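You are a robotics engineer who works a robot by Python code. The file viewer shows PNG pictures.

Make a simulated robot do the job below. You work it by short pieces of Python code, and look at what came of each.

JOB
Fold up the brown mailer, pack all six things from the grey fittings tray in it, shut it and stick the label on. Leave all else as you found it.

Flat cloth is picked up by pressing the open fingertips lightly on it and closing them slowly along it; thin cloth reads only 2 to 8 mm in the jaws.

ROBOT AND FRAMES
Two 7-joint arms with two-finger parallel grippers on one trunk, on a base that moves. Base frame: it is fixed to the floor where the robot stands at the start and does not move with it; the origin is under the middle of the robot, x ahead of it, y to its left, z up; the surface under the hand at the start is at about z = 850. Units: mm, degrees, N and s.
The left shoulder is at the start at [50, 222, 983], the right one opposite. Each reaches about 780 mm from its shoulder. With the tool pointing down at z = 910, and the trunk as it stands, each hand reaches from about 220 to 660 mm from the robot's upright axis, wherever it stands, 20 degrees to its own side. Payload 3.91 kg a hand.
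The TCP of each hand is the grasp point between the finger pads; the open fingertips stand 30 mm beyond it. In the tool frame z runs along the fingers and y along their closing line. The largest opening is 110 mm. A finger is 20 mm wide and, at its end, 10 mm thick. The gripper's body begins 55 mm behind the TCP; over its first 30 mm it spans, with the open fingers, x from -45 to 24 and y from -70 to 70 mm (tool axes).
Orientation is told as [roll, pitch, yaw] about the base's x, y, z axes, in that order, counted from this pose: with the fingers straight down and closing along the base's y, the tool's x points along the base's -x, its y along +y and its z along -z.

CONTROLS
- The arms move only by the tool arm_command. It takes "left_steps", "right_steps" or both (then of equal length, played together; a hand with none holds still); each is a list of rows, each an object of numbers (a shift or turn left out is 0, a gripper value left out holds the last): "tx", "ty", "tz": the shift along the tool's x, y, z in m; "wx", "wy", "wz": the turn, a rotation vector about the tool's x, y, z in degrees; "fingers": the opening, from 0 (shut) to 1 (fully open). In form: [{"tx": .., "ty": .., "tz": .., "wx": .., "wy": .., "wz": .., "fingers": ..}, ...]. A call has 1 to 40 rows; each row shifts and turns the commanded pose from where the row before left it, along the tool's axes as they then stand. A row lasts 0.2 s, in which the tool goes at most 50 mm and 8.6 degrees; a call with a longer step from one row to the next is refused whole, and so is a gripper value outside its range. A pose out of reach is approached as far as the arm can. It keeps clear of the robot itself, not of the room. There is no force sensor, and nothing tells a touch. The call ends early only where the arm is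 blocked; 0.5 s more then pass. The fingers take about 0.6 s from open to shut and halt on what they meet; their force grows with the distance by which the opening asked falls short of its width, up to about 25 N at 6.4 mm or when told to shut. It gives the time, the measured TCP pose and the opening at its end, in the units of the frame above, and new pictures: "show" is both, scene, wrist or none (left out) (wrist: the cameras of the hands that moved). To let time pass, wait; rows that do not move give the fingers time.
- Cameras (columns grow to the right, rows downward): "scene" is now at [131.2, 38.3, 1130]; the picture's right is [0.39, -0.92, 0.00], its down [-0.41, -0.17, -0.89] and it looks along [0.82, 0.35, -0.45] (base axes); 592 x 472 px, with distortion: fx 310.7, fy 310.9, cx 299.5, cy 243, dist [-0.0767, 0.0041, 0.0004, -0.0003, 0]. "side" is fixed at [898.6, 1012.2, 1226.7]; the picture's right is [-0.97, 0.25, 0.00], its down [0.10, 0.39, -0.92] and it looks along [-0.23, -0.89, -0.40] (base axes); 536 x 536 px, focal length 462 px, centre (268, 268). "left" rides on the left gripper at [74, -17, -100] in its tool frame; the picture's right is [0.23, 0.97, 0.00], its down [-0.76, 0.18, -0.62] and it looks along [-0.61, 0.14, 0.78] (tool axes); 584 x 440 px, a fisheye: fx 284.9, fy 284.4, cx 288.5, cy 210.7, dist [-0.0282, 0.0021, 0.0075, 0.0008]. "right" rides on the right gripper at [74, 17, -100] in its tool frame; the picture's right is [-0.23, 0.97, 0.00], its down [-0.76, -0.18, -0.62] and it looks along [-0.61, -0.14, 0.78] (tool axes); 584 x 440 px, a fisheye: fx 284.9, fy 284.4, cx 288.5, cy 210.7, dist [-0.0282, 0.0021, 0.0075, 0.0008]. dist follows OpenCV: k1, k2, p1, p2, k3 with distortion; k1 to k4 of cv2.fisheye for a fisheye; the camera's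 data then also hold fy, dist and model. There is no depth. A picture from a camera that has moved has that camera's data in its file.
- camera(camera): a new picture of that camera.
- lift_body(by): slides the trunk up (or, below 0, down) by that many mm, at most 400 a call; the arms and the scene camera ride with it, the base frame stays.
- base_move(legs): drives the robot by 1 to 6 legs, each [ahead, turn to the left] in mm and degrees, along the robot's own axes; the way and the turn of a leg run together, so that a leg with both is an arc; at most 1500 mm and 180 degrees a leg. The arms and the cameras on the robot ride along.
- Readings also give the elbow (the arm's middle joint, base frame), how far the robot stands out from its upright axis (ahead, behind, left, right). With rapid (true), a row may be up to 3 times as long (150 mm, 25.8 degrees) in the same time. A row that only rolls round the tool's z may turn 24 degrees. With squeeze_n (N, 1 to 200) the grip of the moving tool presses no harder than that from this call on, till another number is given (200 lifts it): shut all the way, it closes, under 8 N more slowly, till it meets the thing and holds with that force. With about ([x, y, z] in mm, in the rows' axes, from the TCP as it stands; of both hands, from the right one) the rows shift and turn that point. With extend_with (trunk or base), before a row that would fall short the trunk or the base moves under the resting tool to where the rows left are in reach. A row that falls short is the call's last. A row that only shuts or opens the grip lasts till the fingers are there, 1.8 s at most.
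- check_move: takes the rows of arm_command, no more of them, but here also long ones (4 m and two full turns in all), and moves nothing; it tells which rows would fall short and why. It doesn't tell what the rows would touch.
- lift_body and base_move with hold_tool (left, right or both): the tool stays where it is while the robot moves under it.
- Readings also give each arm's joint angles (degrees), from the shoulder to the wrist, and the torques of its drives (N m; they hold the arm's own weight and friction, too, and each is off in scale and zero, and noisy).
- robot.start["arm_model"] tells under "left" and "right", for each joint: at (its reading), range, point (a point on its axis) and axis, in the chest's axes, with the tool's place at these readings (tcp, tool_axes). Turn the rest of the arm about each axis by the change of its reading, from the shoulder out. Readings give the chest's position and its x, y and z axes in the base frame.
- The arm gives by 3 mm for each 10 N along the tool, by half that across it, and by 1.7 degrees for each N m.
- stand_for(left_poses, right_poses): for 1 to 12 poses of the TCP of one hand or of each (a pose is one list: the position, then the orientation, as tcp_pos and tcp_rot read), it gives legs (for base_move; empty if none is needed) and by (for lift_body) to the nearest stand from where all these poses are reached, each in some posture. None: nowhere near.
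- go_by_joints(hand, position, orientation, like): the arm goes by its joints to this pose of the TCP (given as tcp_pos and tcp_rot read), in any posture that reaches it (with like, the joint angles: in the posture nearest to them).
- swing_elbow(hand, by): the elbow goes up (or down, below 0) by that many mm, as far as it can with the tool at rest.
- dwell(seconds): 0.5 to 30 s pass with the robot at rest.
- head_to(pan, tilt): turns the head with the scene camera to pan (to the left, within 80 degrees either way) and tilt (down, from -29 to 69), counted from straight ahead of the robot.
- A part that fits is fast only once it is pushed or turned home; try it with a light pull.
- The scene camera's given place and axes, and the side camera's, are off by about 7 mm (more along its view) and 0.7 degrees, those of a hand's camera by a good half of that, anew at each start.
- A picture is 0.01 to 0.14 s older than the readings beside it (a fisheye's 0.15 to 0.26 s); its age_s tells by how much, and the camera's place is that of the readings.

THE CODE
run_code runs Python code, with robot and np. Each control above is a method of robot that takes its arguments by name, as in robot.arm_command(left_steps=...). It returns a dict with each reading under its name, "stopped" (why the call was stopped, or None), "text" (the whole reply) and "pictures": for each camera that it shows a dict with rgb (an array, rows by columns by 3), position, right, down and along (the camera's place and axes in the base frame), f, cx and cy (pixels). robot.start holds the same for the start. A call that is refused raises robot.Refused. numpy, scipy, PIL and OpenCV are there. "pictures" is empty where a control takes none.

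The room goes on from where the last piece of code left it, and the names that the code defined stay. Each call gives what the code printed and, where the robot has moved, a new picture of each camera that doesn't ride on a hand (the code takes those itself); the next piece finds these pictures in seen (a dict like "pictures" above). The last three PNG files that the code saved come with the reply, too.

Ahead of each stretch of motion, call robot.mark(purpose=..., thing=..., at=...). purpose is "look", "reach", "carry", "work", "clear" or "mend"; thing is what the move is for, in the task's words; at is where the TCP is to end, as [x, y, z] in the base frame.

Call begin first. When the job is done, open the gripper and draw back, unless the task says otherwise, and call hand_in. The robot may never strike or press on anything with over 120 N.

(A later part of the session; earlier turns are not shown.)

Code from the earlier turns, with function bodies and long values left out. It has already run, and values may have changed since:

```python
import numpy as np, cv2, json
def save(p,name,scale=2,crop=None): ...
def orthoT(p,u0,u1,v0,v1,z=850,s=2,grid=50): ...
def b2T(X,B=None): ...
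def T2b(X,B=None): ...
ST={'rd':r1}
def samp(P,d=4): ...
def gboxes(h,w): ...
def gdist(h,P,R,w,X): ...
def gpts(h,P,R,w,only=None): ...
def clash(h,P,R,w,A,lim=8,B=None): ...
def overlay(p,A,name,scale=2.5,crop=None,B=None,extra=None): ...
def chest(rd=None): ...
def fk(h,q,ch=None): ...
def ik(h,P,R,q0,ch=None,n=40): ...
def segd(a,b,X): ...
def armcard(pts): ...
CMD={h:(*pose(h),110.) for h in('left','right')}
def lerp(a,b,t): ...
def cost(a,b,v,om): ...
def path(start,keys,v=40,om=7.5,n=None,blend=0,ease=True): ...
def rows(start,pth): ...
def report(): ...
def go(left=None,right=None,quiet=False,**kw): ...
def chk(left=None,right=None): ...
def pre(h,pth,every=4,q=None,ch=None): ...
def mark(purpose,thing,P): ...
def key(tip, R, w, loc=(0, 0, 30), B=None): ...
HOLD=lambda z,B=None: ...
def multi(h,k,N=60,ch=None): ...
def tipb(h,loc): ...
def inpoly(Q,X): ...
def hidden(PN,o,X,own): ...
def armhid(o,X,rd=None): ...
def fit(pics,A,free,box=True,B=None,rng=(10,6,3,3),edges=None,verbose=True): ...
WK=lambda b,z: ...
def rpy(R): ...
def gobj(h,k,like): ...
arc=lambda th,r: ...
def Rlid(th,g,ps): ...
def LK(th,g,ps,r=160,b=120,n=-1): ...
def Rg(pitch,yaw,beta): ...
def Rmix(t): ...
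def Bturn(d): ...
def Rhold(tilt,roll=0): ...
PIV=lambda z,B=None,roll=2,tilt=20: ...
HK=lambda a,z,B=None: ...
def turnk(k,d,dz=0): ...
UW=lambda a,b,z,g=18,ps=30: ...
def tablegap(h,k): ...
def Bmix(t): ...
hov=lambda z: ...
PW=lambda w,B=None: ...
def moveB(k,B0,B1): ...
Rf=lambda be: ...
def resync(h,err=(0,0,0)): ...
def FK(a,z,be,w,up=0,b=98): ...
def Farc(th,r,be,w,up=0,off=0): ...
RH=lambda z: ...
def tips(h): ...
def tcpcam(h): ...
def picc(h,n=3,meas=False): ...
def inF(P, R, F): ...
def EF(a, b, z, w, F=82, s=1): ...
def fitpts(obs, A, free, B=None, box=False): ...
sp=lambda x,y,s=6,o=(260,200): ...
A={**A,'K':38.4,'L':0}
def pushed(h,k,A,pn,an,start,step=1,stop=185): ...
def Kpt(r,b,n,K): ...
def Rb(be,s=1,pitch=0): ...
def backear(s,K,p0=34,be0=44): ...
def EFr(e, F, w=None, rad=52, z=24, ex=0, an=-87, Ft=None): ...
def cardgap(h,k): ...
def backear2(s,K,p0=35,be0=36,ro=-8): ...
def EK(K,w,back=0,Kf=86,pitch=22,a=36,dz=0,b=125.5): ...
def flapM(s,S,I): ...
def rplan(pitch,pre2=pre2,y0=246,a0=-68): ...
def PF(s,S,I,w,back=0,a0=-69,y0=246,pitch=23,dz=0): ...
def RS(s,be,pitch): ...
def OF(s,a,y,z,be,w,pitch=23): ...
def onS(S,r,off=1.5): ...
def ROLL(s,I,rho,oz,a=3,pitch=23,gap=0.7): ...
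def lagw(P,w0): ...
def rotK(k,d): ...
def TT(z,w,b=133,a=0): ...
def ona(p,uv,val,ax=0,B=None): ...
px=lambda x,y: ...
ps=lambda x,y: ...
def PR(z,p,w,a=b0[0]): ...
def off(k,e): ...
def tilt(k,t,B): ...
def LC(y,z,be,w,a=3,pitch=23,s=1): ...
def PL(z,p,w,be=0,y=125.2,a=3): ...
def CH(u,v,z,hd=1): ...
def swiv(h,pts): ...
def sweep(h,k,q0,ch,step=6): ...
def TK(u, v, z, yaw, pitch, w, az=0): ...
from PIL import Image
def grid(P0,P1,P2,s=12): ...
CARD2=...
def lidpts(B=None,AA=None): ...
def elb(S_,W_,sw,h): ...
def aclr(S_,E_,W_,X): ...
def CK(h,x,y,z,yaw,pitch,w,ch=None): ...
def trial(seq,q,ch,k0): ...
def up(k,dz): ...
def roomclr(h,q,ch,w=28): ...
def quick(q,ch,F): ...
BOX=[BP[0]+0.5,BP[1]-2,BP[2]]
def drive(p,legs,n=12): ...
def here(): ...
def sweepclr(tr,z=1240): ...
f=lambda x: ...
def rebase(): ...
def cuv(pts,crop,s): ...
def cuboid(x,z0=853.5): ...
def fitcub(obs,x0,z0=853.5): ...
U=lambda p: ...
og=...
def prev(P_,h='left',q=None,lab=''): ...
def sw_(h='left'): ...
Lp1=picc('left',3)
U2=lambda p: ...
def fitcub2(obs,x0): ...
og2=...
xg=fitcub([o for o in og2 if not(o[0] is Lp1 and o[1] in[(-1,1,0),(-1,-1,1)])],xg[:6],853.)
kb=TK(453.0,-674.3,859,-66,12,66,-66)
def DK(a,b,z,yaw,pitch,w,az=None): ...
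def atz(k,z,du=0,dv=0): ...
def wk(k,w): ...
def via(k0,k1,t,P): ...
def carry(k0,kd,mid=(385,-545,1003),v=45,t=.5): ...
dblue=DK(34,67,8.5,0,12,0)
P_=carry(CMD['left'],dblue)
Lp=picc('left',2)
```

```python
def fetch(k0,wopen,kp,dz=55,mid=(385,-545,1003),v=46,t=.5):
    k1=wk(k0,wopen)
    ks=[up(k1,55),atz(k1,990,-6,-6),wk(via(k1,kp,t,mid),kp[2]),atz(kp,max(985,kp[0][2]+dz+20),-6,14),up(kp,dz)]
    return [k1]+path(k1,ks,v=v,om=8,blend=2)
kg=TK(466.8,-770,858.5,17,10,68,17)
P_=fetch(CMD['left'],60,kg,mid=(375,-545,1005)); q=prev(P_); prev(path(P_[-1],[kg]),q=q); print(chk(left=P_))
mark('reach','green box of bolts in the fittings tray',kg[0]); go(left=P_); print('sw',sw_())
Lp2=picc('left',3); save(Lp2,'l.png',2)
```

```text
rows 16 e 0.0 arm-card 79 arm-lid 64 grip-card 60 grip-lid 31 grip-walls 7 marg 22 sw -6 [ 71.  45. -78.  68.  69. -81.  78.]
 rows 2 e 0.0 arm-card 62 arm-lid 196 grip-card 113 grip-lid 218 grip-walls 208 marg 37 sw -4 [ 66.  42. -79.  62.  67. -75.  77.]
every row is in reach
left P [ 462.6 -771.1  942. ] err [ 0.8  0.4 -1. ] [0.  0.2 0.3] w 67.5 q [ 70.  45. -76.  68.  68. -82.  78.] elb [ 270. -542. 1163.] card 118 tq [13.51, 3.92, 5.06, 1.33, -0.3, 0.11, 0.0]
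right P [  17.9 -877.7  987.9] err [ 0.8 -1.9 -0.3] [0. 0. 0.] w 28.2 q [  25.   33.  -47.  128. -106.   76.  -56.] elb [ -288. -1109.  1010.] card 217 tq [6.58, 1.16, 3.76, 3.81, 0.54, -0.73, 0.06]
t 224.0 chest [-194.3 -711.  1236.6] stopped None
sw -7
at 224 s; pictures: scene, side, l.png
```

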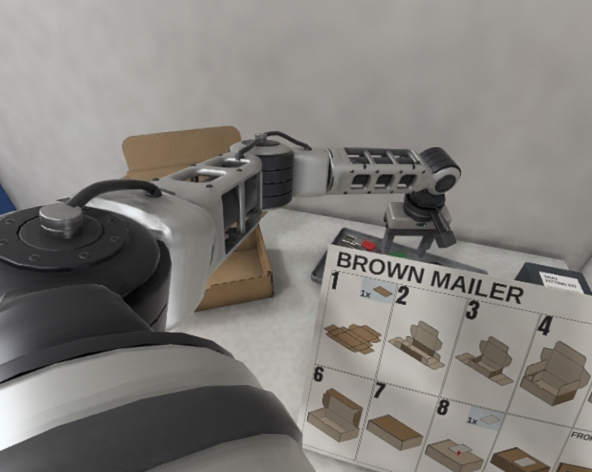

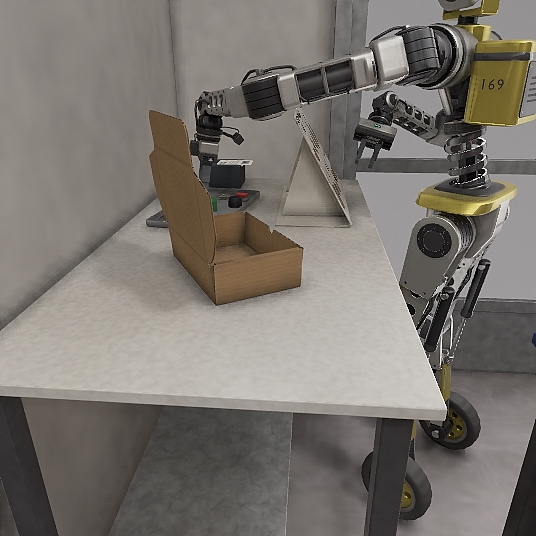

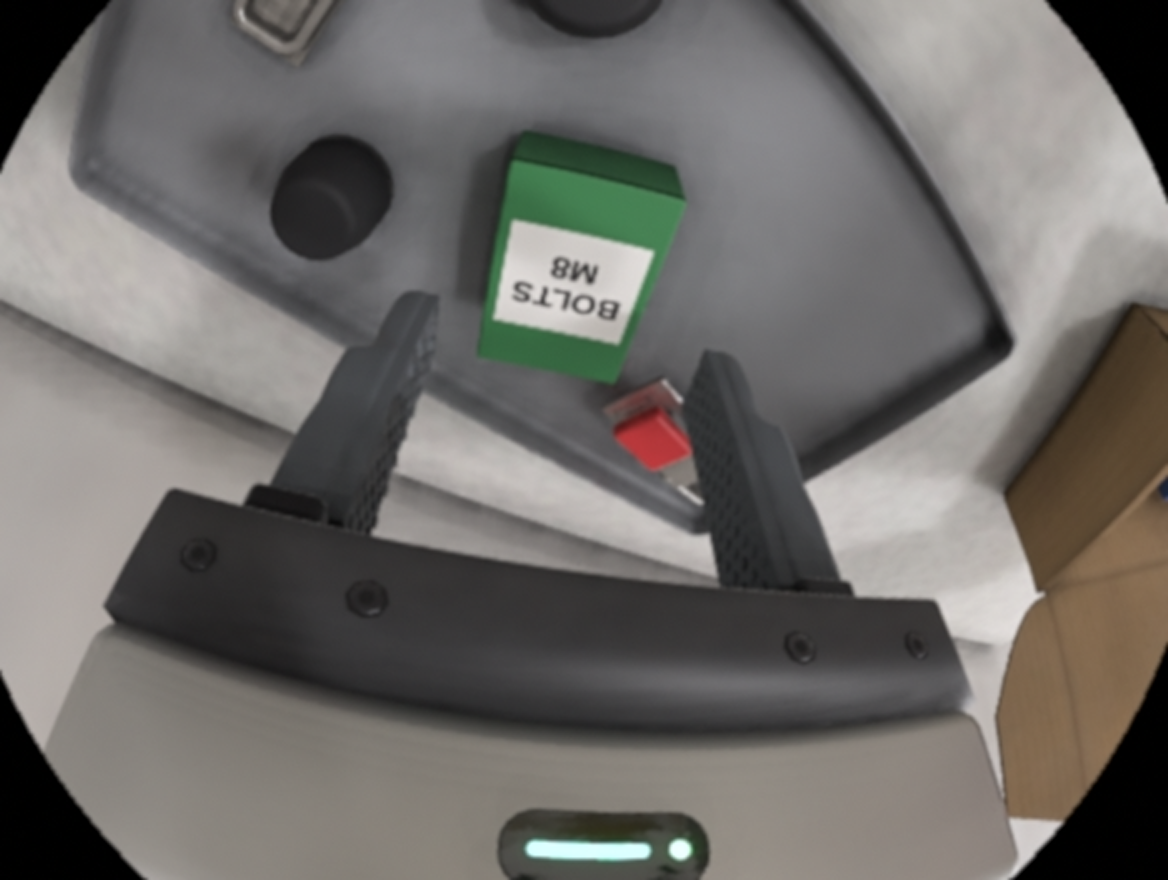

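```python
og3=og+[(Lp2,(-1,-1,0),U2((526,130))),(Lp2,(-1,1,0),U2((677,168))),(Lp2,(-1,-1,1),U2((512,160))),(Lp2,(-1,1,1),U2((686,202))),(Lp2,(1,1,1),U2((613,383))),(Lp2,(1,-1,1),U2((478,357)))]
xg=fitcub2(og3,list(xg[:6])+[853.5])
im=orthoT(Lp2,340,600,-980,-620,z=855,s=3); Image.fromarray(im).save('a.png')
kg=TK(xg[0]-0.7,xg[1]-0.3,859.5,xg[2],10,66,xg[2])
P_=path(CMD['left'],[kg],v=30); go(left=P_+[kg,wk(kg,0)])
dgreen=DK(34,-67,9.5,0,10,0)
P_=carry(CMD['left'],dgreen,mid=(380,-590,1000)); prev(P_); print(chk(left=P_))
```

```text
[ 468.4 -770.2   16.3   74.4   49.4   27.2  852.1] 1.68
left P [ 462.2 -771.9  887.8] err [-0.6  0.1 -1.2] [ 0.1  0.1 -0.1] w 49.8 q [ 65.  42. -77.  62.  66. -75.  76.] elb [ 263. -555. 1142.] card 104 tq [13.88, 3.61, 4.67, 1.39, -0.37, 0.02, 0.02]
right P [  17.8 -877.8  987.8] err [ 0.7 -2.1 -0.4] [ 0.  -0.  -0.1] w 28.2 q [  25.   33.  -46.  128. -106.   76.  -56.] elb [ -288. -1109.  1010.] card 217 tq [7.06, 1.59, 3.81, 4.08, 0.54, -0.7, 0.05]
t 225.8 chest [-194.3 -711.1 1236.6] stopped None
 rows 15 e 0.0 arm-card 68 arm-lid 57 grip-card 59 grip-lid 27 grip-walls 14 marg 28 sw 30 [ 56.  98. -93.  95.  80. -50.  73.]
every row is in reach
at 226 s; pictures: scene, side, a.png
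```

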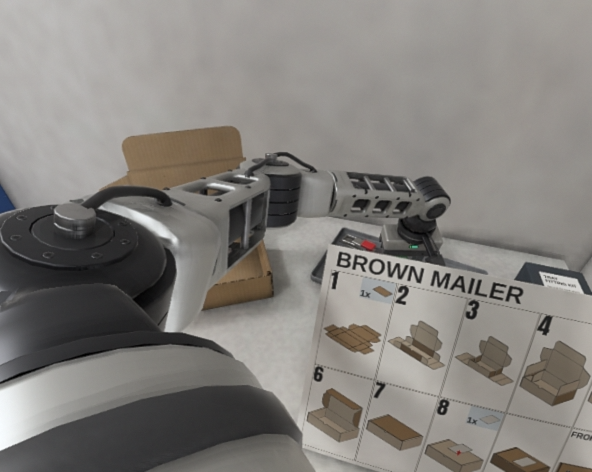

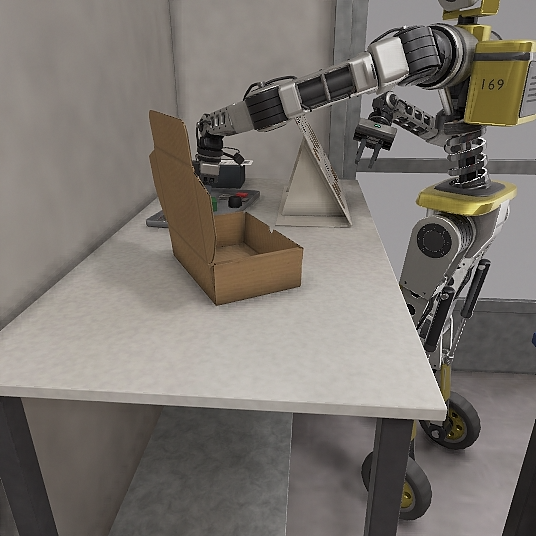

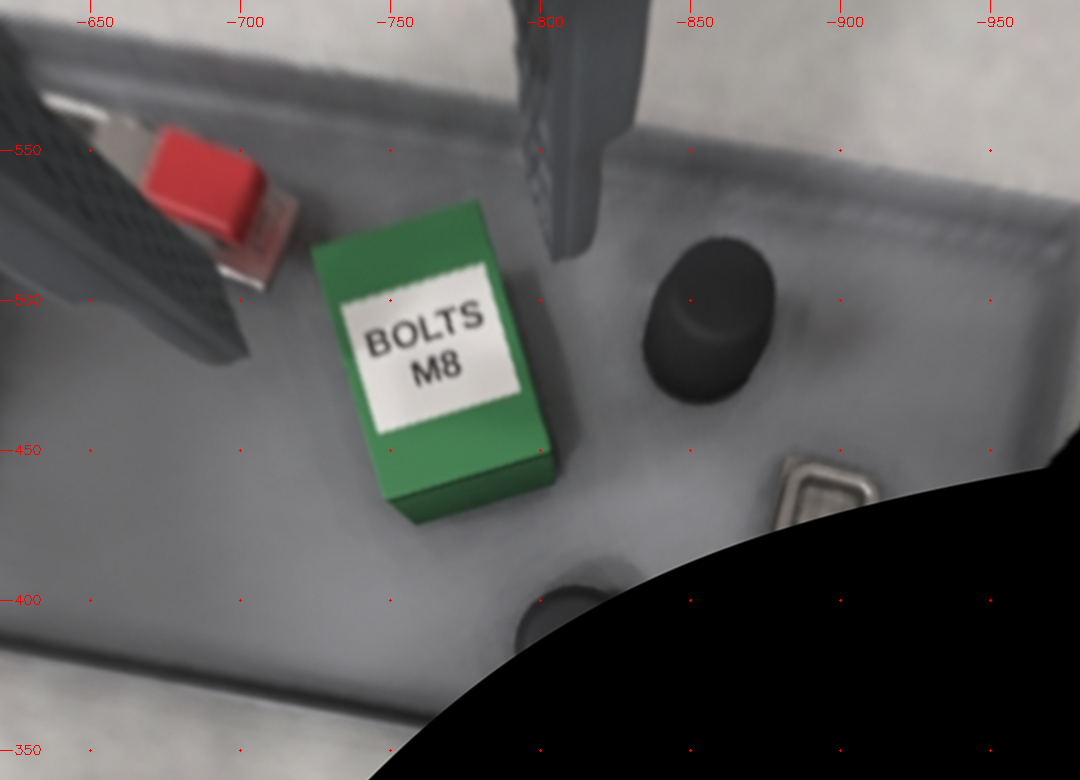

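```python
mark('carry','green box of bolts, into the mailer',dgreen[0]); go(left=P_); print('sw',sw_())
Lp=picc('left',2); Image.fromarray(overlay(Lp,A,None,2)).save('l.png')
for pitch,az,yaw in[(0,0,-111.5),(8,-21.5,-111.5),(10,-111.5,-111.5),(0,0,68.5)]:
    kl=TK(535,-671,857,yaw,pitch,50,az); P_=fetch(CMD['left'],60,kl,mid=(400,-540,1005)); q=prev(P_); prev(path(P_[-1],[kl]),q=q); print(chk(left=P_+path(P_[-1],[kl])))
```

```text
left P [ 380.3 -410.3  887.9] err [-0.1  3.3 -1.1] [ 0.4  0.3 -0.2] w 49.9 q [ 54.  98. -91.  95.  80. -50.  73.] elb [ 149. -318. 1247.] card 267 tq [3.72, 12.34, 5.32, -0.17, -0.35, 0.12, 0.03]
right P [  17.9 -877.7  987.7] err [ 0.8 -1.9 -0.5] [ 0.  -0.  -0.1] w 28.2 q [  25.   33.  -46.  129. -106.   76.  -56.] elb [ -285. -1112.  1008.] card 217 tq [7.16, 1.48, 3.79, 3.83, 0.53, -0.72, 0.08]
t 229.1 chest [-194.8 -711.2 1234.4] stopped None
sw 31
 rows 23 e 0.1 arm-card 72 arm-lid 57 grip-card 141 grip-lid 27 grip-walls 7 marg 28 sw -8 [ 73.  42. -73.  33.  79. -83. -84.]
 rows 2 e 0.1 arm-card 33 arm-lid 152 grip-card 209 grip-lid 87 grip-walls 148 marg 15 sw -8 [ 70.  34. -73.  17.  80. -76. -92.]
every row is in reach
 rows 23 e 0.0 arm-card 106 arm-lid 57 grip-card 138 grip-lid 27 grip-walls 7 marg 35 sw -7 [ 69.  52. -71.  52.  77. -75. -75.]
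 rows 2 e 0.0 arm-card 87 arm-lid 131 grip-card 195 grip-lid 72 grip-walls 133 marg 43 sw -5 [ 64.  48. -72.  45.  77. -69. -78.]
every row is in reach
 rows 23 e 0.3 arm-card 69 arm-lid 57 grip-card 143 grip-lid 24 grip-walls 7 marg 21 sw -9 [ 74.  41. -72.  23.  89. -82. -94.]
 rows 2 e 5.3 arm-card 31 arm-lid 119 grip-card 216 grip-lid 70 grip-walls 133 marg 6 sw 40 [  70.   33.  -71.    8.   90.  -76. -103.]
left hand would fall short: row 25 (row 25: joint 4 at its end (1 is at the shoulder); short by 27.0 mm and 0.0 degrees; the last pose is in reach with the trunk moved by -50.0 mm; with extend_with the robot looks for a place from which the rows are in reach)
 rows 12 e 0.3 arm-card 70 arm-lid 57 grip-card 113 grip-lid 27 grip-walls 7 marg 26 sw -12 [ 72.  42. -70.  33.  76. -83.  96.]
 rows 2 e 0.1 arm-card 32 arm-lid 152 grip-card 215 grip-lid 128 grip-walls 155 marg 15 sw -11 [ 69.  34. -69.  17.  76. -76.  88.]
every row is in reach
at 229 s; pictures: scene, side, l.png
```

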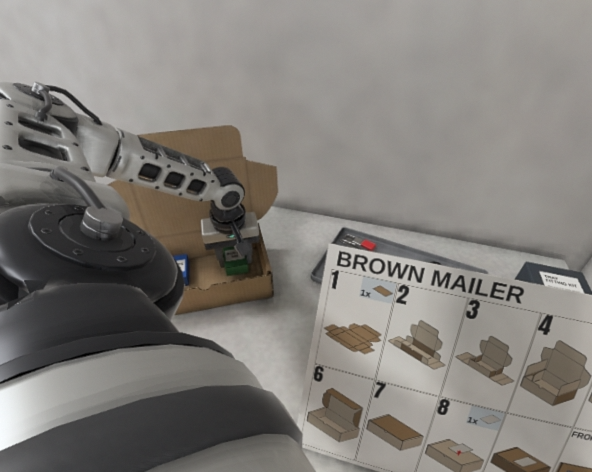

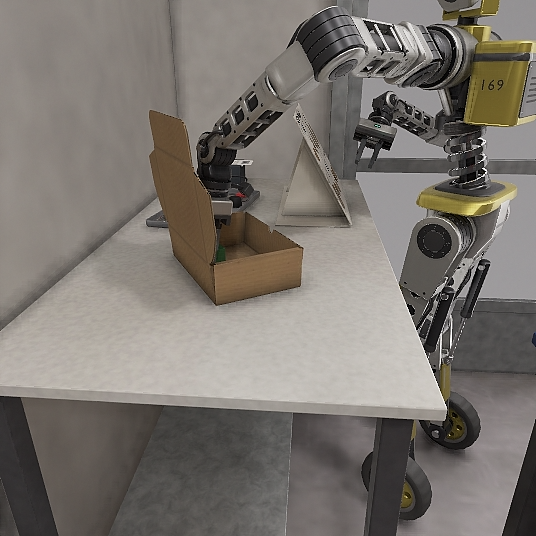

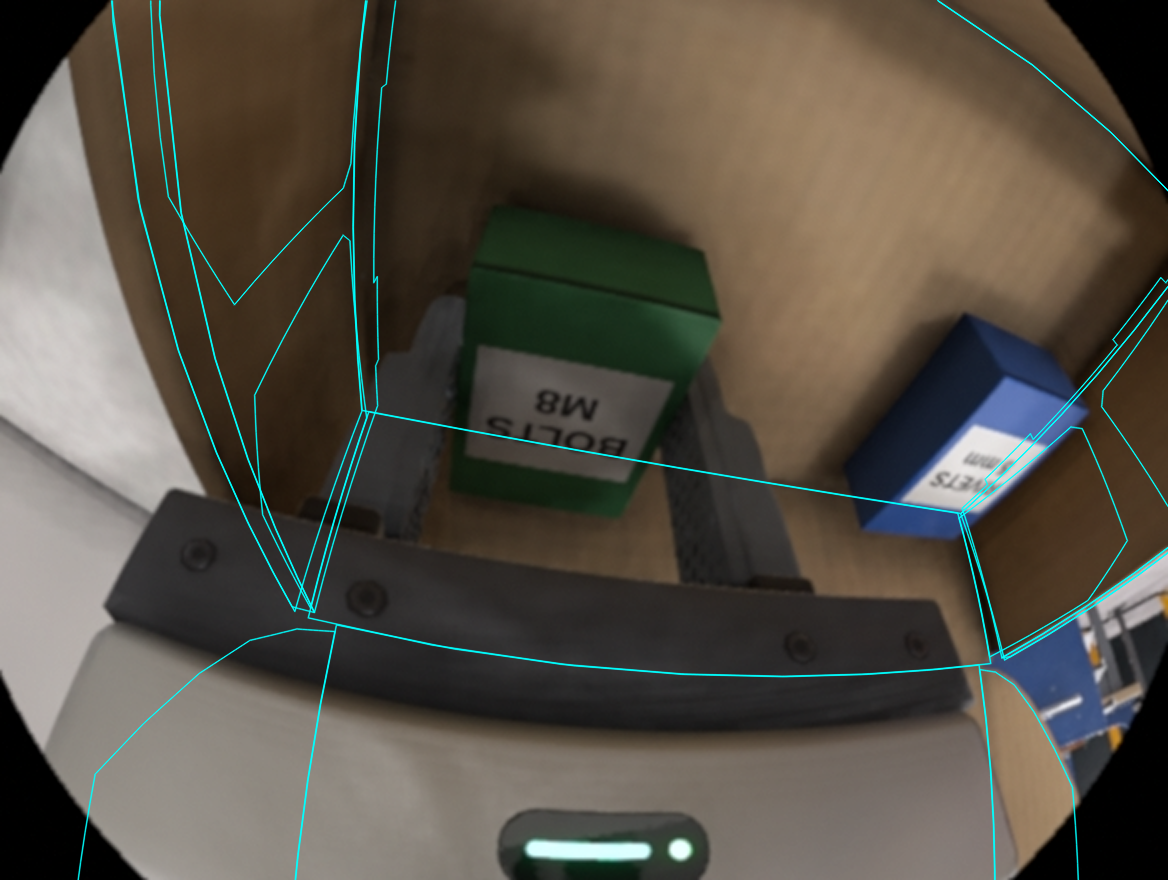

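```python
e,res=sweep('left',CMD['left'],ST['rd']['left_joint angles'],None,step=6)
print([ (round(r[0]),round(r[3][2])) for r in res if r[0]>25])
for s0 in(31,50,62,72):
    r=min(res,key=lambda x:abs(x[0]-s0)); print('start sw',round(r[0]),r[2].round(),r[3].round())
    for pitch,az in[(0,0),(8,-104.4),(12,-104.4)]:
        kl=TK(401,-886,857,-14.4,pitch,50,az); P_=fetch(CMD['left'],60,kl,mid=(400,-620,1005)); prev(P_+path(P_[-1],[kl]),q=r[2],lab=f'  roll{pitch}')
```

```text
[(26, 1234), (27, 1237), (28, 1240), (29, 1243), (30, 1245), (31, 1250), (32, 1253), (33, 1255), (34, 1258), (35, 1261), (36, 1263), (37, 1266), (38, 1269), (40, 1273), (41, 1276), (43, 1280), (45, 1284), (47, 1289), (49, 1294), (52, 1300), (54, 1305), (58, 1311), (61, 1317), (64, 1322), (68, 1326), (71, 1330), (73, 1332), (76, 1334), (78, 1336), (80, 1337), (81, 1338), (83, 1339), (84, 1339), (85, 1340), (87, 1340), (88, 1340), (89, 1340)]
start sw 31 [ 49.  98. -87.  95.  81. -49.  73.] [ 150. -321. 1250.]
  roll0 rows 17 e 0.0 arm-card -15 arm-lid 57 grip-card 66 grip-lid 27 grip-walls 7 marg 22 sw -14 [ 67.  24. -75.  48.  71. -81.  47.]
  roll8 rows 17 e 0.0 arm-card 3 arm-lid 57 grip-card 69 grip-lid 27 grip-walls 7 marg 28 sw -16 [ 64.  29. -71.  54.  74. -76.  45.]
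  roll12 rows 17 e 0.0 arm-card 13 arm-lid 57 grip-card 69 grip-lid 27 grip-walls 7 marg 30 sw -16 [ 63.  31. -70.  56.  77. -73.  44.]
start sw 49 [-10. 105. -40.  95.  92. -36.  74.] [ 180. -353. 1294.]
  roll0 rows 17 e 209.7 arm-card 135 arm-lid 57 grip-card 66 grip-lid 27 grip-walls 7 marg 2 sw 45 [-64. 145.  34.  65. 130. -48.  47.]
  roll8 rows 17 e 192.3 arm-card 138 arm-lid 57 grip-card 69 grip-lid 27 grip-walls 7 marg 2 sw 47 [-64. 145.  31.  67. 140. -41.  38.]
  roll12 rows 17 e 185.6 arm-card 139 arm-lid 57 grip-card 69 grip-lid 27 grip-walls 7 marg 2 sw 49 [-64. 145.  29.  67. 147. -38.  32.]
start sw 61 [-27. 112. -33.  95. 102. -27.  72.] [ 201. -382. 1317.]
  roll0 rows 17 e 209.7 arm-card 135 arm-lid 57 grip-card 66 grip-lid 27 grip-walls 7 marg 2 sw 45 [-64. 145.  34.  65. 130. -48.  47.]
  roll8 rows 17 e 192.3 arm-card 138 arm-lid 57 grip-card 69 grip-lid 27 grip-walls 7 marg 2 sw 47 [-64. 145.  31.  67. 140. -41.  38.]
  roll12 rows 17 e 185.6 arm-card 139 arm-lid 57 grip-card 69 grip-lid 27 grip-walls 7 marg 2 sw 49 [-64. 145.  29.  67. 147. -38.  32.]
start sw 73 [-38. 119. -31.  95. 117. -18.  64.] [ 220. -417. 1332.]
  roll0 rows 17 e 209.7 arm-card 135 arm-lid 57 grip-card 66 grip-lid 27 grip-walls 7 marg 2 sw 45 [-64. 145.  34.  65. 130. -48.  47.]
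  roll8 rows 17 e 192.3 arm-card 138 arm-lid 57 grip-card 69 grip-lid 27 grip-walls 7 marg 2 sw 47 [-64. 145.  31.  67. 140. -41.  38.]
  roll12 rows 17 e 185.6 arm-card 139 arm-lid 57 grip-card 69 grip-lid 27 grip-walls 7 marg 2 sw 49 [-64. 145.  29.  67. 147. -38.  32.]
at 229 s; pictures: none, as the robot has not moved
```

```python
kl2=TK(401,-886,857,-14.4,5,50,-104.4)
wp=(np.array([410,-830,1005.]),kl2[1],50.)
k1=wk(CMD['left'],60); P1=[k1]+path(k1,[up(k1,55),atz(k1,990,-6,-6),wk(via(k1,kl2,.5,(405,-620,1010)),50),wp],v=46,om=8,blend=2)
q=prev(P1,lab='to wp')
e,res=sweep('left',wp,q,None,step=4); print([(round(r[0]),round(r[3][2])) for r in res if r[0]>-20][::2])
for s0 in (20,30,40):
    r=min(res,key=lambda x:abs(x[0]-s0)); print('sw',round(r[0]),r[2].round())
    q=prev(path(wp,[up(kl2,55),kl2],blend=1),q=r[2],lab=' latch2')
    dl2=DK(-40,0,7.5,-90,5,0,-180); q=prev(carry(kl2,dl2,mid=(400,-620,1005)),q=q,lab=' drop')
    kf2=TK(484.5,-853,858,-45,20,58,-45); P_=fetch(dl2,40,kf2,mid=(400,-600,1005)); q=prev(P_+path(P_[-1],[kf2]),q=q,lab=' foot2')
    df2=DK(-38,74,8.5,0,20,0); q=prev(carry(kf2,df2,mid=(400,-600,1005)),q=q,lab=' drop')
    kf1=TK(383,-811,858,-45,10,58,-45); P_=fetch(df2,50,kf1,mid=(390,-580,1005)); q=prev(P_+path(P_[-1],[kf1]),q=q,lab=' foot1')
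    df1=DK(-38,-74,8.5,0,10,0); q=prev(carry(kf1,df1,mid=(385,-600,1005)),q=q,lab=' drop')
    kl1=TK(535,-671,857,68.5,6,50,-21.5); P_=fetch(df1,50,kl1,mid=(420,-560,1005)); q=prev(P_+path(P_[-1],[kl1]),q=q,lab=' latch1')
    dl1=DK(28,0,7.5,0,6,0,-90); q=prev(carry(kl1,dl1,mid=(400,-555,1005)),q=q,lab=' drop')
```

```text
to wp rows 13 e 0.0 arm-card 74 arm-lid 57 grip-card 74 grip-lid 27 grip-walls 7 marg 25 sw -12 [ 76.  42. -73.  71.  81. -89.  51.]
[(-18, 1167), (-14, 1178), (-7, 1195), (-3, 1207), (2, 1218), (6, 1230), (10, 1241), (15, 1253), (19, 1264), (24, 1275), (28, 1286), (33, 1297), (37, 1307), (42, 1316), (47, 1325)]
sw 19 [  99.   41. -114.   71.  106.  -71.   50.]
 latch2 rows 5 e 0.0 arm-card 36 arm-lid 232 grip-card 70 grip-lid 301 grip-walls 276 marg 33 sw 20 [  82.   26. -111.   52.  104.  -63.   47.]
 drop rows 18 e 0.1 arm-card 48 arm-lid 73 grip-card 70 grip-lid 49 grip-walls 23 marg 26 sw 22 [  89.  112. -120.  101.   89.  -62.  -32.]
 foot2 rows 18 e 0.0 arm-card 54 arm-lid 73 grip-card 103 grip-lid 49 grip-walls 11 marg 28 sw 13 [  77.   37. -102.   57.   86.  -48.   16.]
 drop rows 20 e 0.2 arm-card 64 arm-lid 164 grip-card 44 grip-lid 101 grip-walls 7 marg 9 sw 36 [  75.  127. -123.  119.   46.  -42.   86.]
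 foot1 rows 18 e 0.0 arm-card 56 arm-lid 159 grip-card 31 grip-lid 99 grip-walls 5 marg 12 sw -5 [ 62.  48. -78.  84.  67. -70.  30.]
 drop rows 16 e 0.0 arm-card 58 arm-lid 128 grip-card 29 grip-lid 99 grip-walls 13 marg 24 sw 30 [ 54. 101. -93. 111.  68. -51.  91.]
 latch1 rows 14 e 0.1 arm-card 77 arm-lid 127 grip-card 82 grip-lid 81 grip-walls 5 marg 26 sw -7 [ 65.  45. -71.  40.  77. -71. 100.]
 drop rows 15 e 0.1 arm-card 87 arm-lid 25 grip-card 117 grip-lid 16 grip-walls 41 marg 32 sw 39 [  58.  106. -101.   88.  109.  -44.   42.]
sw 31 [ 106.   37. -128.   71.  116.  -65.   47.]
 latch2 rows 5 e 0.1 arm-card 44 arm-lid 251 grip-card 70 grip-lid 301 grip-walls 276 marg 21 sw 27 [  85.   25. -119.   52.  111.  -60.   45.]
 drop rows 18 e 0.1 arm-card 56 arm-lid 73 grip-card 70 grip-lid 49 grip-walls 23 marg 24 sw 20 [  92.  113. -122.  101.   87.  -63.  -32.]
 foot2 rows 18 e 0.0 arm-card 55 arm-lid 73 grip-card 103 grip-lid 49 grip-walls 11 marg 26 sw 15 [  78.   37. -104.   57.   88.  -48.   16.]
 drop rows 20 e 0.3 arm-card 65 arm-lid 164 grip-card 44 grip-lid 101 grip-walls 7 marg 9 sw 35 [  75.  127. -123.  119.   46.  -42.   86.]
 foot1 rows 18 e 0.0 arm-card 57 arm-lid 159 grip-card 31 grip-lid 99 grip-walls 5 marg 12 sw -5 [ 62.  48. -79.  84.  67. -70.  30.]
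 drop rows 16 e 0.0 arm-card 58 arm-lid 128 grip-card 29 grip-lid 99 grip-walls 13 marg 24 sw 30 [ 55. 101. -94. 111.  68. -51.  91.]
 latch1 rows 14 e 0.1 arm-card 77 arm-lid 127 grip-card 82 grip-lid 81 grip-walls 5 marg 26 sw -6 [ 65.  45. -71.  40.  77. -71. 100.]
 drop rows 15 e 0.1 arm-card 87 arm-lid 25 grip-card 117 grip-lid 16 grip-walls 41 marg 32 sw 39 [  58.  106. -102.   88.  108.  -44.   42.]
sw 40 [ 111.   34. -139.   71.  125.  -60.   44.]
 latch2 rows 5 e 0.2 arm-card 48 arm-lid 262 grip-card 70 grip-lid 301 grip-walls 276 marg 15 sw 30 [  86.   25. -122.   52.  113.  -58.   45.]
 drop rows 18 e 0.1 arm-card 59 arm-lid 73 grip-card 70 grip-lid 49 grip-walls 23 marg 24 sw 19 [  94.  114. -123.  101.   87.  -64.  -32.]
 foot2 rows 18 e 0.0 arm-card 55 arm-lid 73 grip-card 103 grip-lid 49 grip-walls 11 marg 25 sw 15 [  78.   37. -104.   57.   88.  -47.   16.]
 drop rows 20 e 0.3 arm-card 66 arm-lid 164 grip-card 44 grip-lid 101 grip-walls 7 marg 9 sw 35 [  75.  127. -123.  119.   46.  -42.   86.]
 foot1 rows 18 e 0.0 arm-card 57 arm-lid 159 grip-card 31 grip-lid 99 grip-walls 5 marg 12 sw -5 [ 62.  48. -79.  84.  67. -70.  30.]
 drop rows 16 e 0.0 arm-card 58 arm-lid 128 grip-card 29 grip-lid 99 grip-walls 13 marg 24 sw 30 [ 55. 101. -94. 111.  68. -51.  91.]
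 latch1 rows 14 e 0.1 arm-card 77 arm-lid 127 grip-card 82 grip-lid 81 grip-walls 5 marg 26 sw -6 [ 65.  45. -71.  40.  77. -71. 100.]
 drop rows 15 e 0.1 arm-card 87 arm-lid 25 grip-card 117 grip-lid 16 grip-walls 41 marg 32 sw 39 [  58.  106. -102.   88.  108.  -44.   42.]
at 229 s; pictures: none, as the robot has not moved
```

```python
mark('reach','toggle latch (front right) in the fittings tray',kl2[0]); go(left=P1); print('sw',sw_())
rd=robot.swing_elbow(hand='left',by=125); ST['rd']=rd; report(); print('sw',sw_())
Lp3=picc('left',3); save(Lp3,'l.png',2)
im=orthoT(Lp3,320,560,-1120,-760,z=855,s=3); Image.fromarray(im).save('a.png')
```

```text
left P [ 410.3 -830.7 1003.9] err [ 0.3 -0.7 -1.1] [0.1 0.1 0.1] w 50.7 q [ 76.  42. -74.  71.  81. -89.  51.] elb [ 277. -562. 1184.] card 118 tq [14.0, 2.57, 5.47, 1.33, 0.05, 0.12, 0.01]
right P [  17.8 -877.7  987.8] err [ 0.7 -2.  -0.4] [0. 0. 0.] w 28.2 q [  25.   33.  -46.  129. -106.   76.  -56.] elb [ -285. -1112.  1008.] card 217 tq [6.84, 1.68, 3.79, 4.13, 0.53, -0.71, 0.07]
t 232.6 chest [-194.8 -711.3 1233.9] stopped None
sw -11
left P [ 410.6 -829.3 1003.5] err [ 0.6  0.7 -1.5] [0.1 0.1 0.2] w 50.7 q [ 109.   35. -136.   71.  123.  -61.   45.] elb [ 269. -594. 1304.] card 183 tq [14.56, -1.95, 4.64, -1.99, -0.02, 0.02, 0.0]
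right P [  17.9 -877.6  987.7] err [ 0.8 -1.9 -0.5] [0. 0. 0.] w 28.2 q [  25.   33.  -47.  128. -106.   76.  -57.] elb [ -287. -1110.  1009.] card 216 tq [6.93, 1.98, 3.81, 4.02, 0.5, -0.73, 0.09]
t 234.5 chest [-194.  -711.4 1237.2] stopped None
sw 37
at 235 s; pictures: scene, side, l.png, a.png
```

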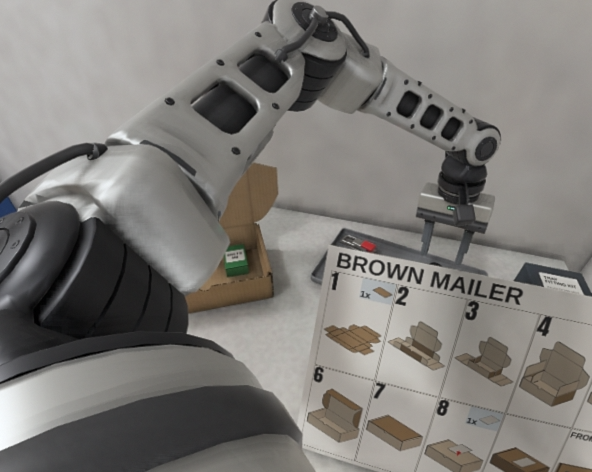

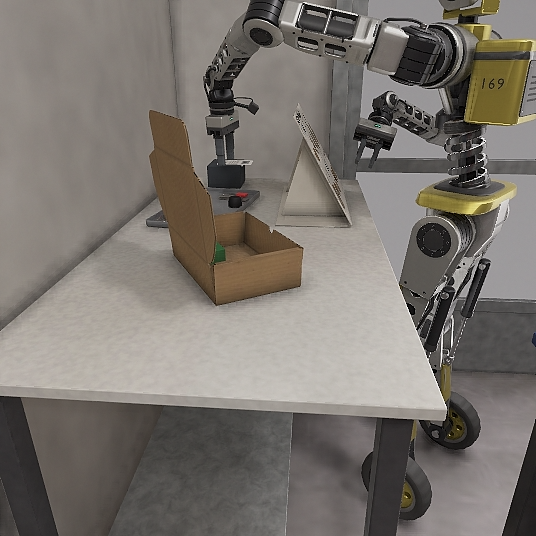

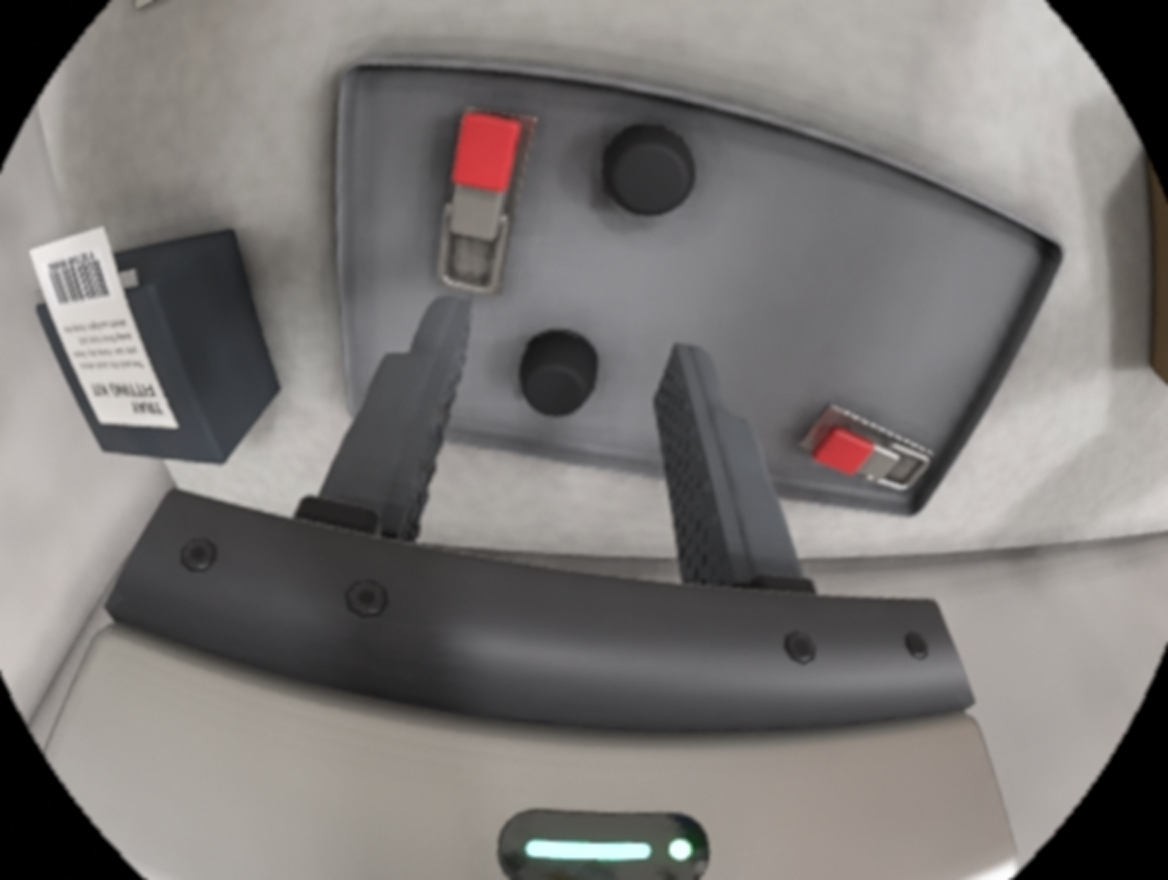

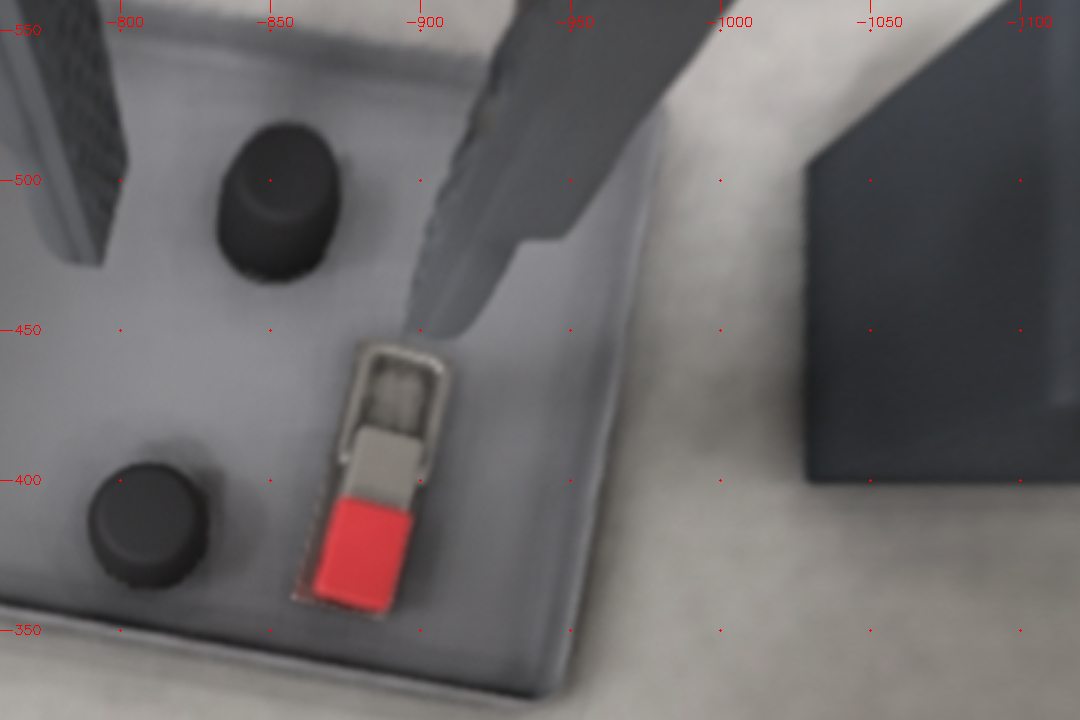

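```python
save(Lp3,'b.png',7,(0,100,150,245))
kl2=TK(401,-884.7,858,-15,4,48,-105)
P_=path(CMD['left'],[up(kl2,55),kl2],v=36,blend=1); prev(P_)
go(left=P_[:3]); print('sw',sw_()); pts=fk('left',ST['rd']['left_joint angles'])[2]; c=aclr(pts[1],pts[3],pts[5],CARD2); print(c); q=prev(P_[3:])
```

```text
rows 5 e 0.2 arm-card 49 arm-lid 262 grip-card 69 grip-lid 301 grip-walls 276 marg 15 sw 30 [  86.   24. -122.   52.  113.  -59.   45.]
left P [ 400.8 -878.4  937.7] err [-1.4  0.5  0.1] [0.1 0.1 0.2] w 48.3 q [  94.   27. -124.   59.  114.  -62.   48.] elb [ 271. -637. 1245.] card 127 tq [16.19, 0.54, 3.88, -1.2, -0.05, 0.1, 0.03]
right P [  17.7 -877.7  988. ] err [ 0.6 -2.  -0.2] [0. 0. 0.] w 28.2 q [  25.   33.  -47.  128. -106.   76.  -56.] elb [ -288. -1109.  1010.] card 216 tq [6.86, 1.24, 3.72, 3.87, 0.53, -0.8, 0.03]
t 235.6 chest [-193.3 -711.  1237.3] stopped None
sw 30
81.50588730522317
 rows 2 e 0.1 arm-card 48 arm-lid 273 grip-card 69 grip-lid 337 grip-walls 289 marg 25 sw 28 [  85.   24. -120.   52.  111.  -60.   45.]
at 236 s; pictures: scene, side, b.png
```

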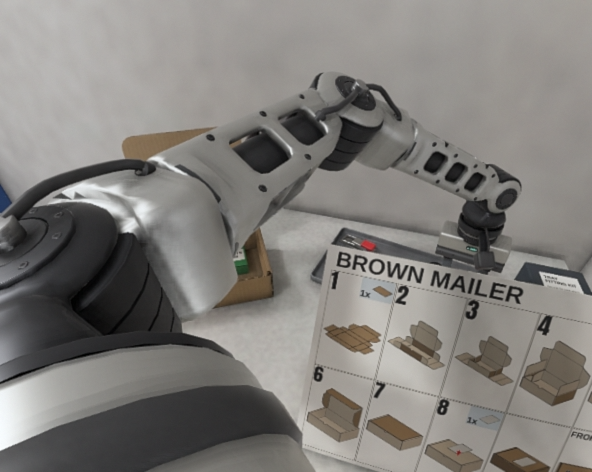

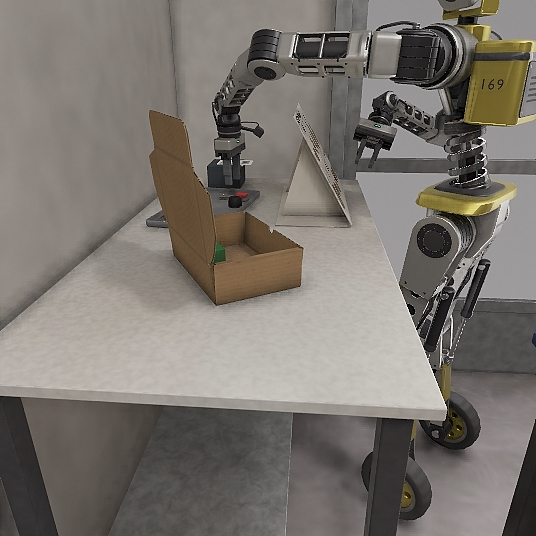

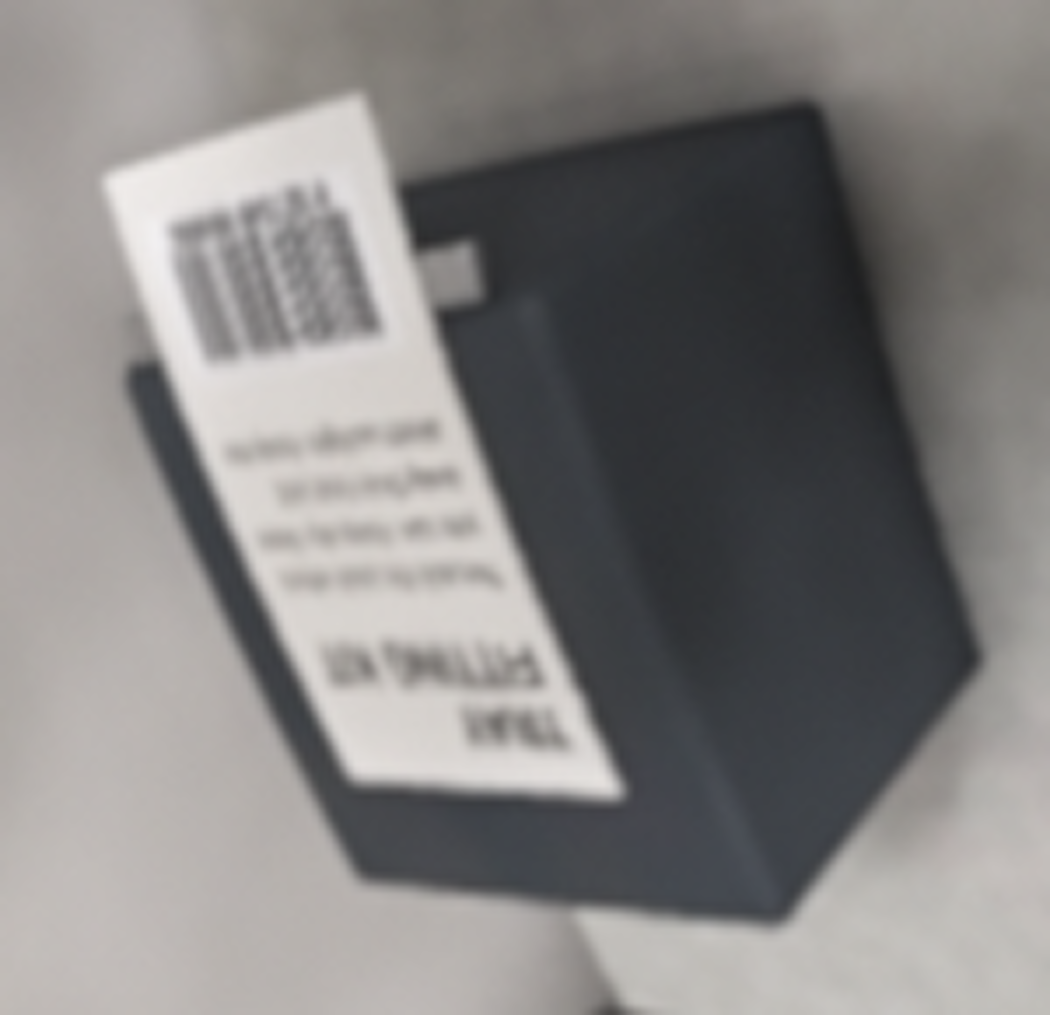

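```python
Lp4=picc('left',3); save(Lp4,'l.png',2)
go(left=P_[3:]+[kl2,wk(kl2,0)]); pts=fk('left',ST['rd']['left_joint angles'])[2]; print(aclr(pts[1],pts[3],pts[5],CARD2))
Lp5=picc('left',2); save(Lp5,'a.png',2)
dl2=DK(-40,0,8.5,-90,4,0,-180); P_=carry(kl2,dl2,mid=(405,-620,1005)); prev(P_); print(chk(left=P_))
```

```text
left P [ 401.9 -881.7  888. ] err [0.3 1.  0.1] [-0.1  0.   0.2] w 29.1 q [  86.   24. -122.   52.  113.  -59.   45.] elb [ 266. -650. 1210.] card 96 tq [15.92, 0.01, 4.08, -1.49, 0.17, -0.01, -0.05]
right P [  17.8 -877.8  987.8] err [ 0.7 -2.1 -0.4] [ 0.  -0.  -0.1] w 28.2 q [  25.   33.  -47.  128. -106.   76.  -56.] elb [ -288. -1109.  1010.] card 216 tq [7.2, 1.65, 3.97, 4.05, 0.5, -0.73, 0.09]
t 237.3 chest [-193.2 -711.1 1237.3] stopped None
50.55254470269688
 rows 18 e 0.1 arm-card 61 arm-lid 77 grip-card 70 grip-lid 51 grip-walls 24 marg 24 sw 20 [  93.  114. -123.  102.   86.  -63.  -31.]
every row is in reach
at 237 s; pictures: scene, side, l.png, a.png
```

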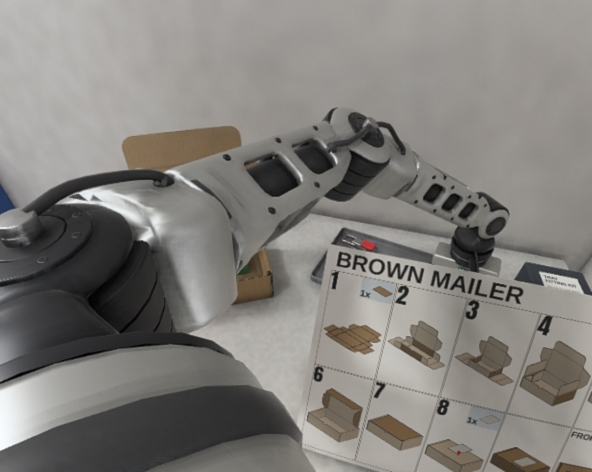

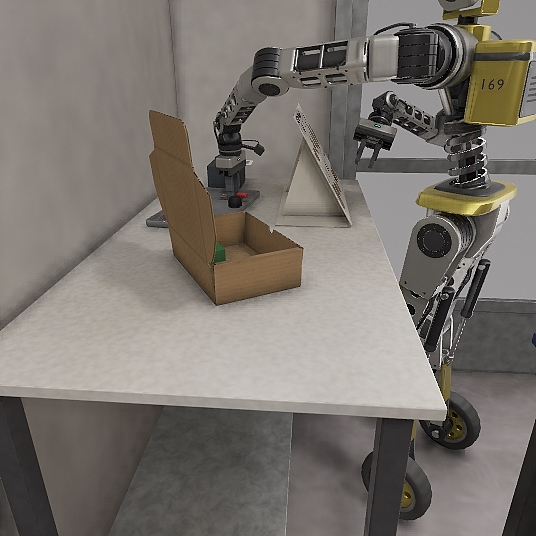

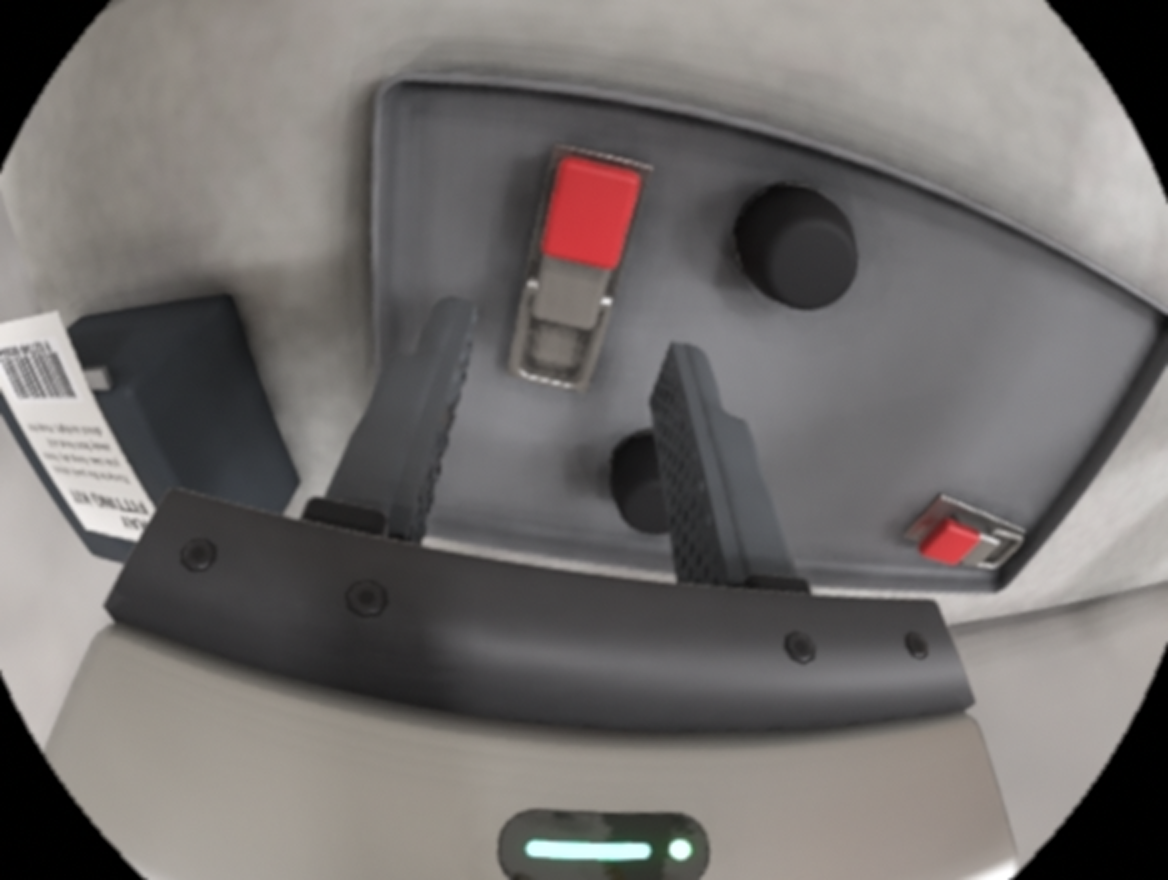

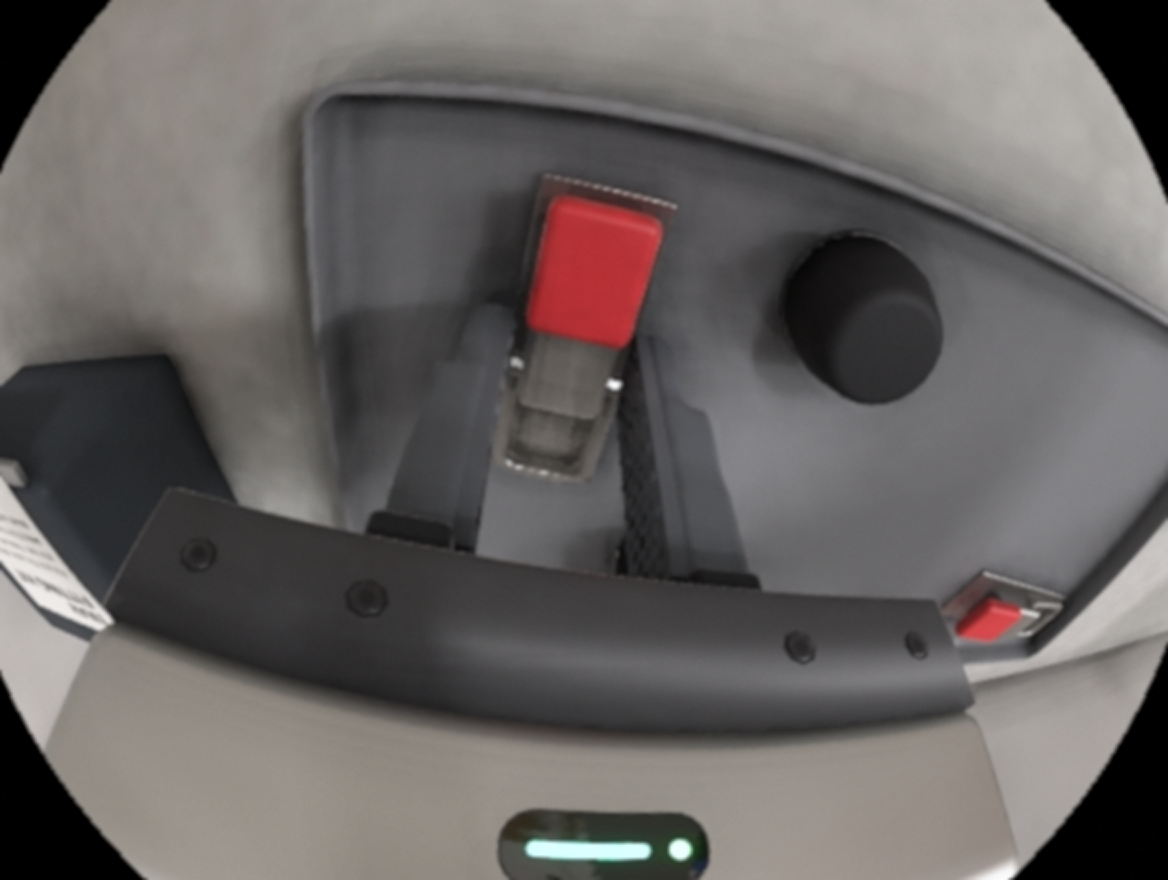

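```python
dl2=DK(-39,0,8.5,-90,1,0,-180); P_=carry(kl2,dl2,mid=(405,-620,1005))
mark('carry','toggle latch, into the mailer',dl2[0]); go(left=P_); print('sw',sw_())
Lp=picc('left',2); Image.fromarray(overlay(Lp,A,None,2)).save('l.png')
kf2=TK(485,-852,858.5,-45,18,60,-45); P_=fetch(CMD['left'],39,kf2,dz=50,mid=(400,-600,1005)); P_=P_[:-1]+path(P_[-2],[up(kf2,40),kf2],v=36,ease=False)+[kf2]; prev(P_); print(chk(left=P_))
```

```text
left P [ 288.5 -391.9  889.7] err [0.6 0.5 1.2] [ 0.1 -0.2  0.1] w 29.2 q [ 110.  121. -129.  105.   74.  -72.  -30.] elb [  42. -283. 1176.] card 270 tq [0.23, -6.72, 5.69, 1.21, 0.04, 0.0, -0.02]
right P [  17.7 -877.7  987.8] err [ 0.6 -2.  -0.4] [ 0.  -0.  -0.1] w 28.2 q [  25.   33.  -47.  129. -106.   76.  -56.] elb [ -286. -1111.  1008.] card 215 tq [7.35, 1.18, 3.97, 4.26, 0.5, -0.74, 0.07]
t 241.1 chest [-192.6 -711.7 1234.6] stopped None
sw 6
 rows 18 e 0.1 arm-card 55 arm-lid 88 grip-card 104 grip-lid 54 grip-walls 10 marg 19 sw 19 [  80.   36. -109.   55.   93.  -48.   14.]
every row is in reach
at 241 s; pictures: scene, side, l.png
```

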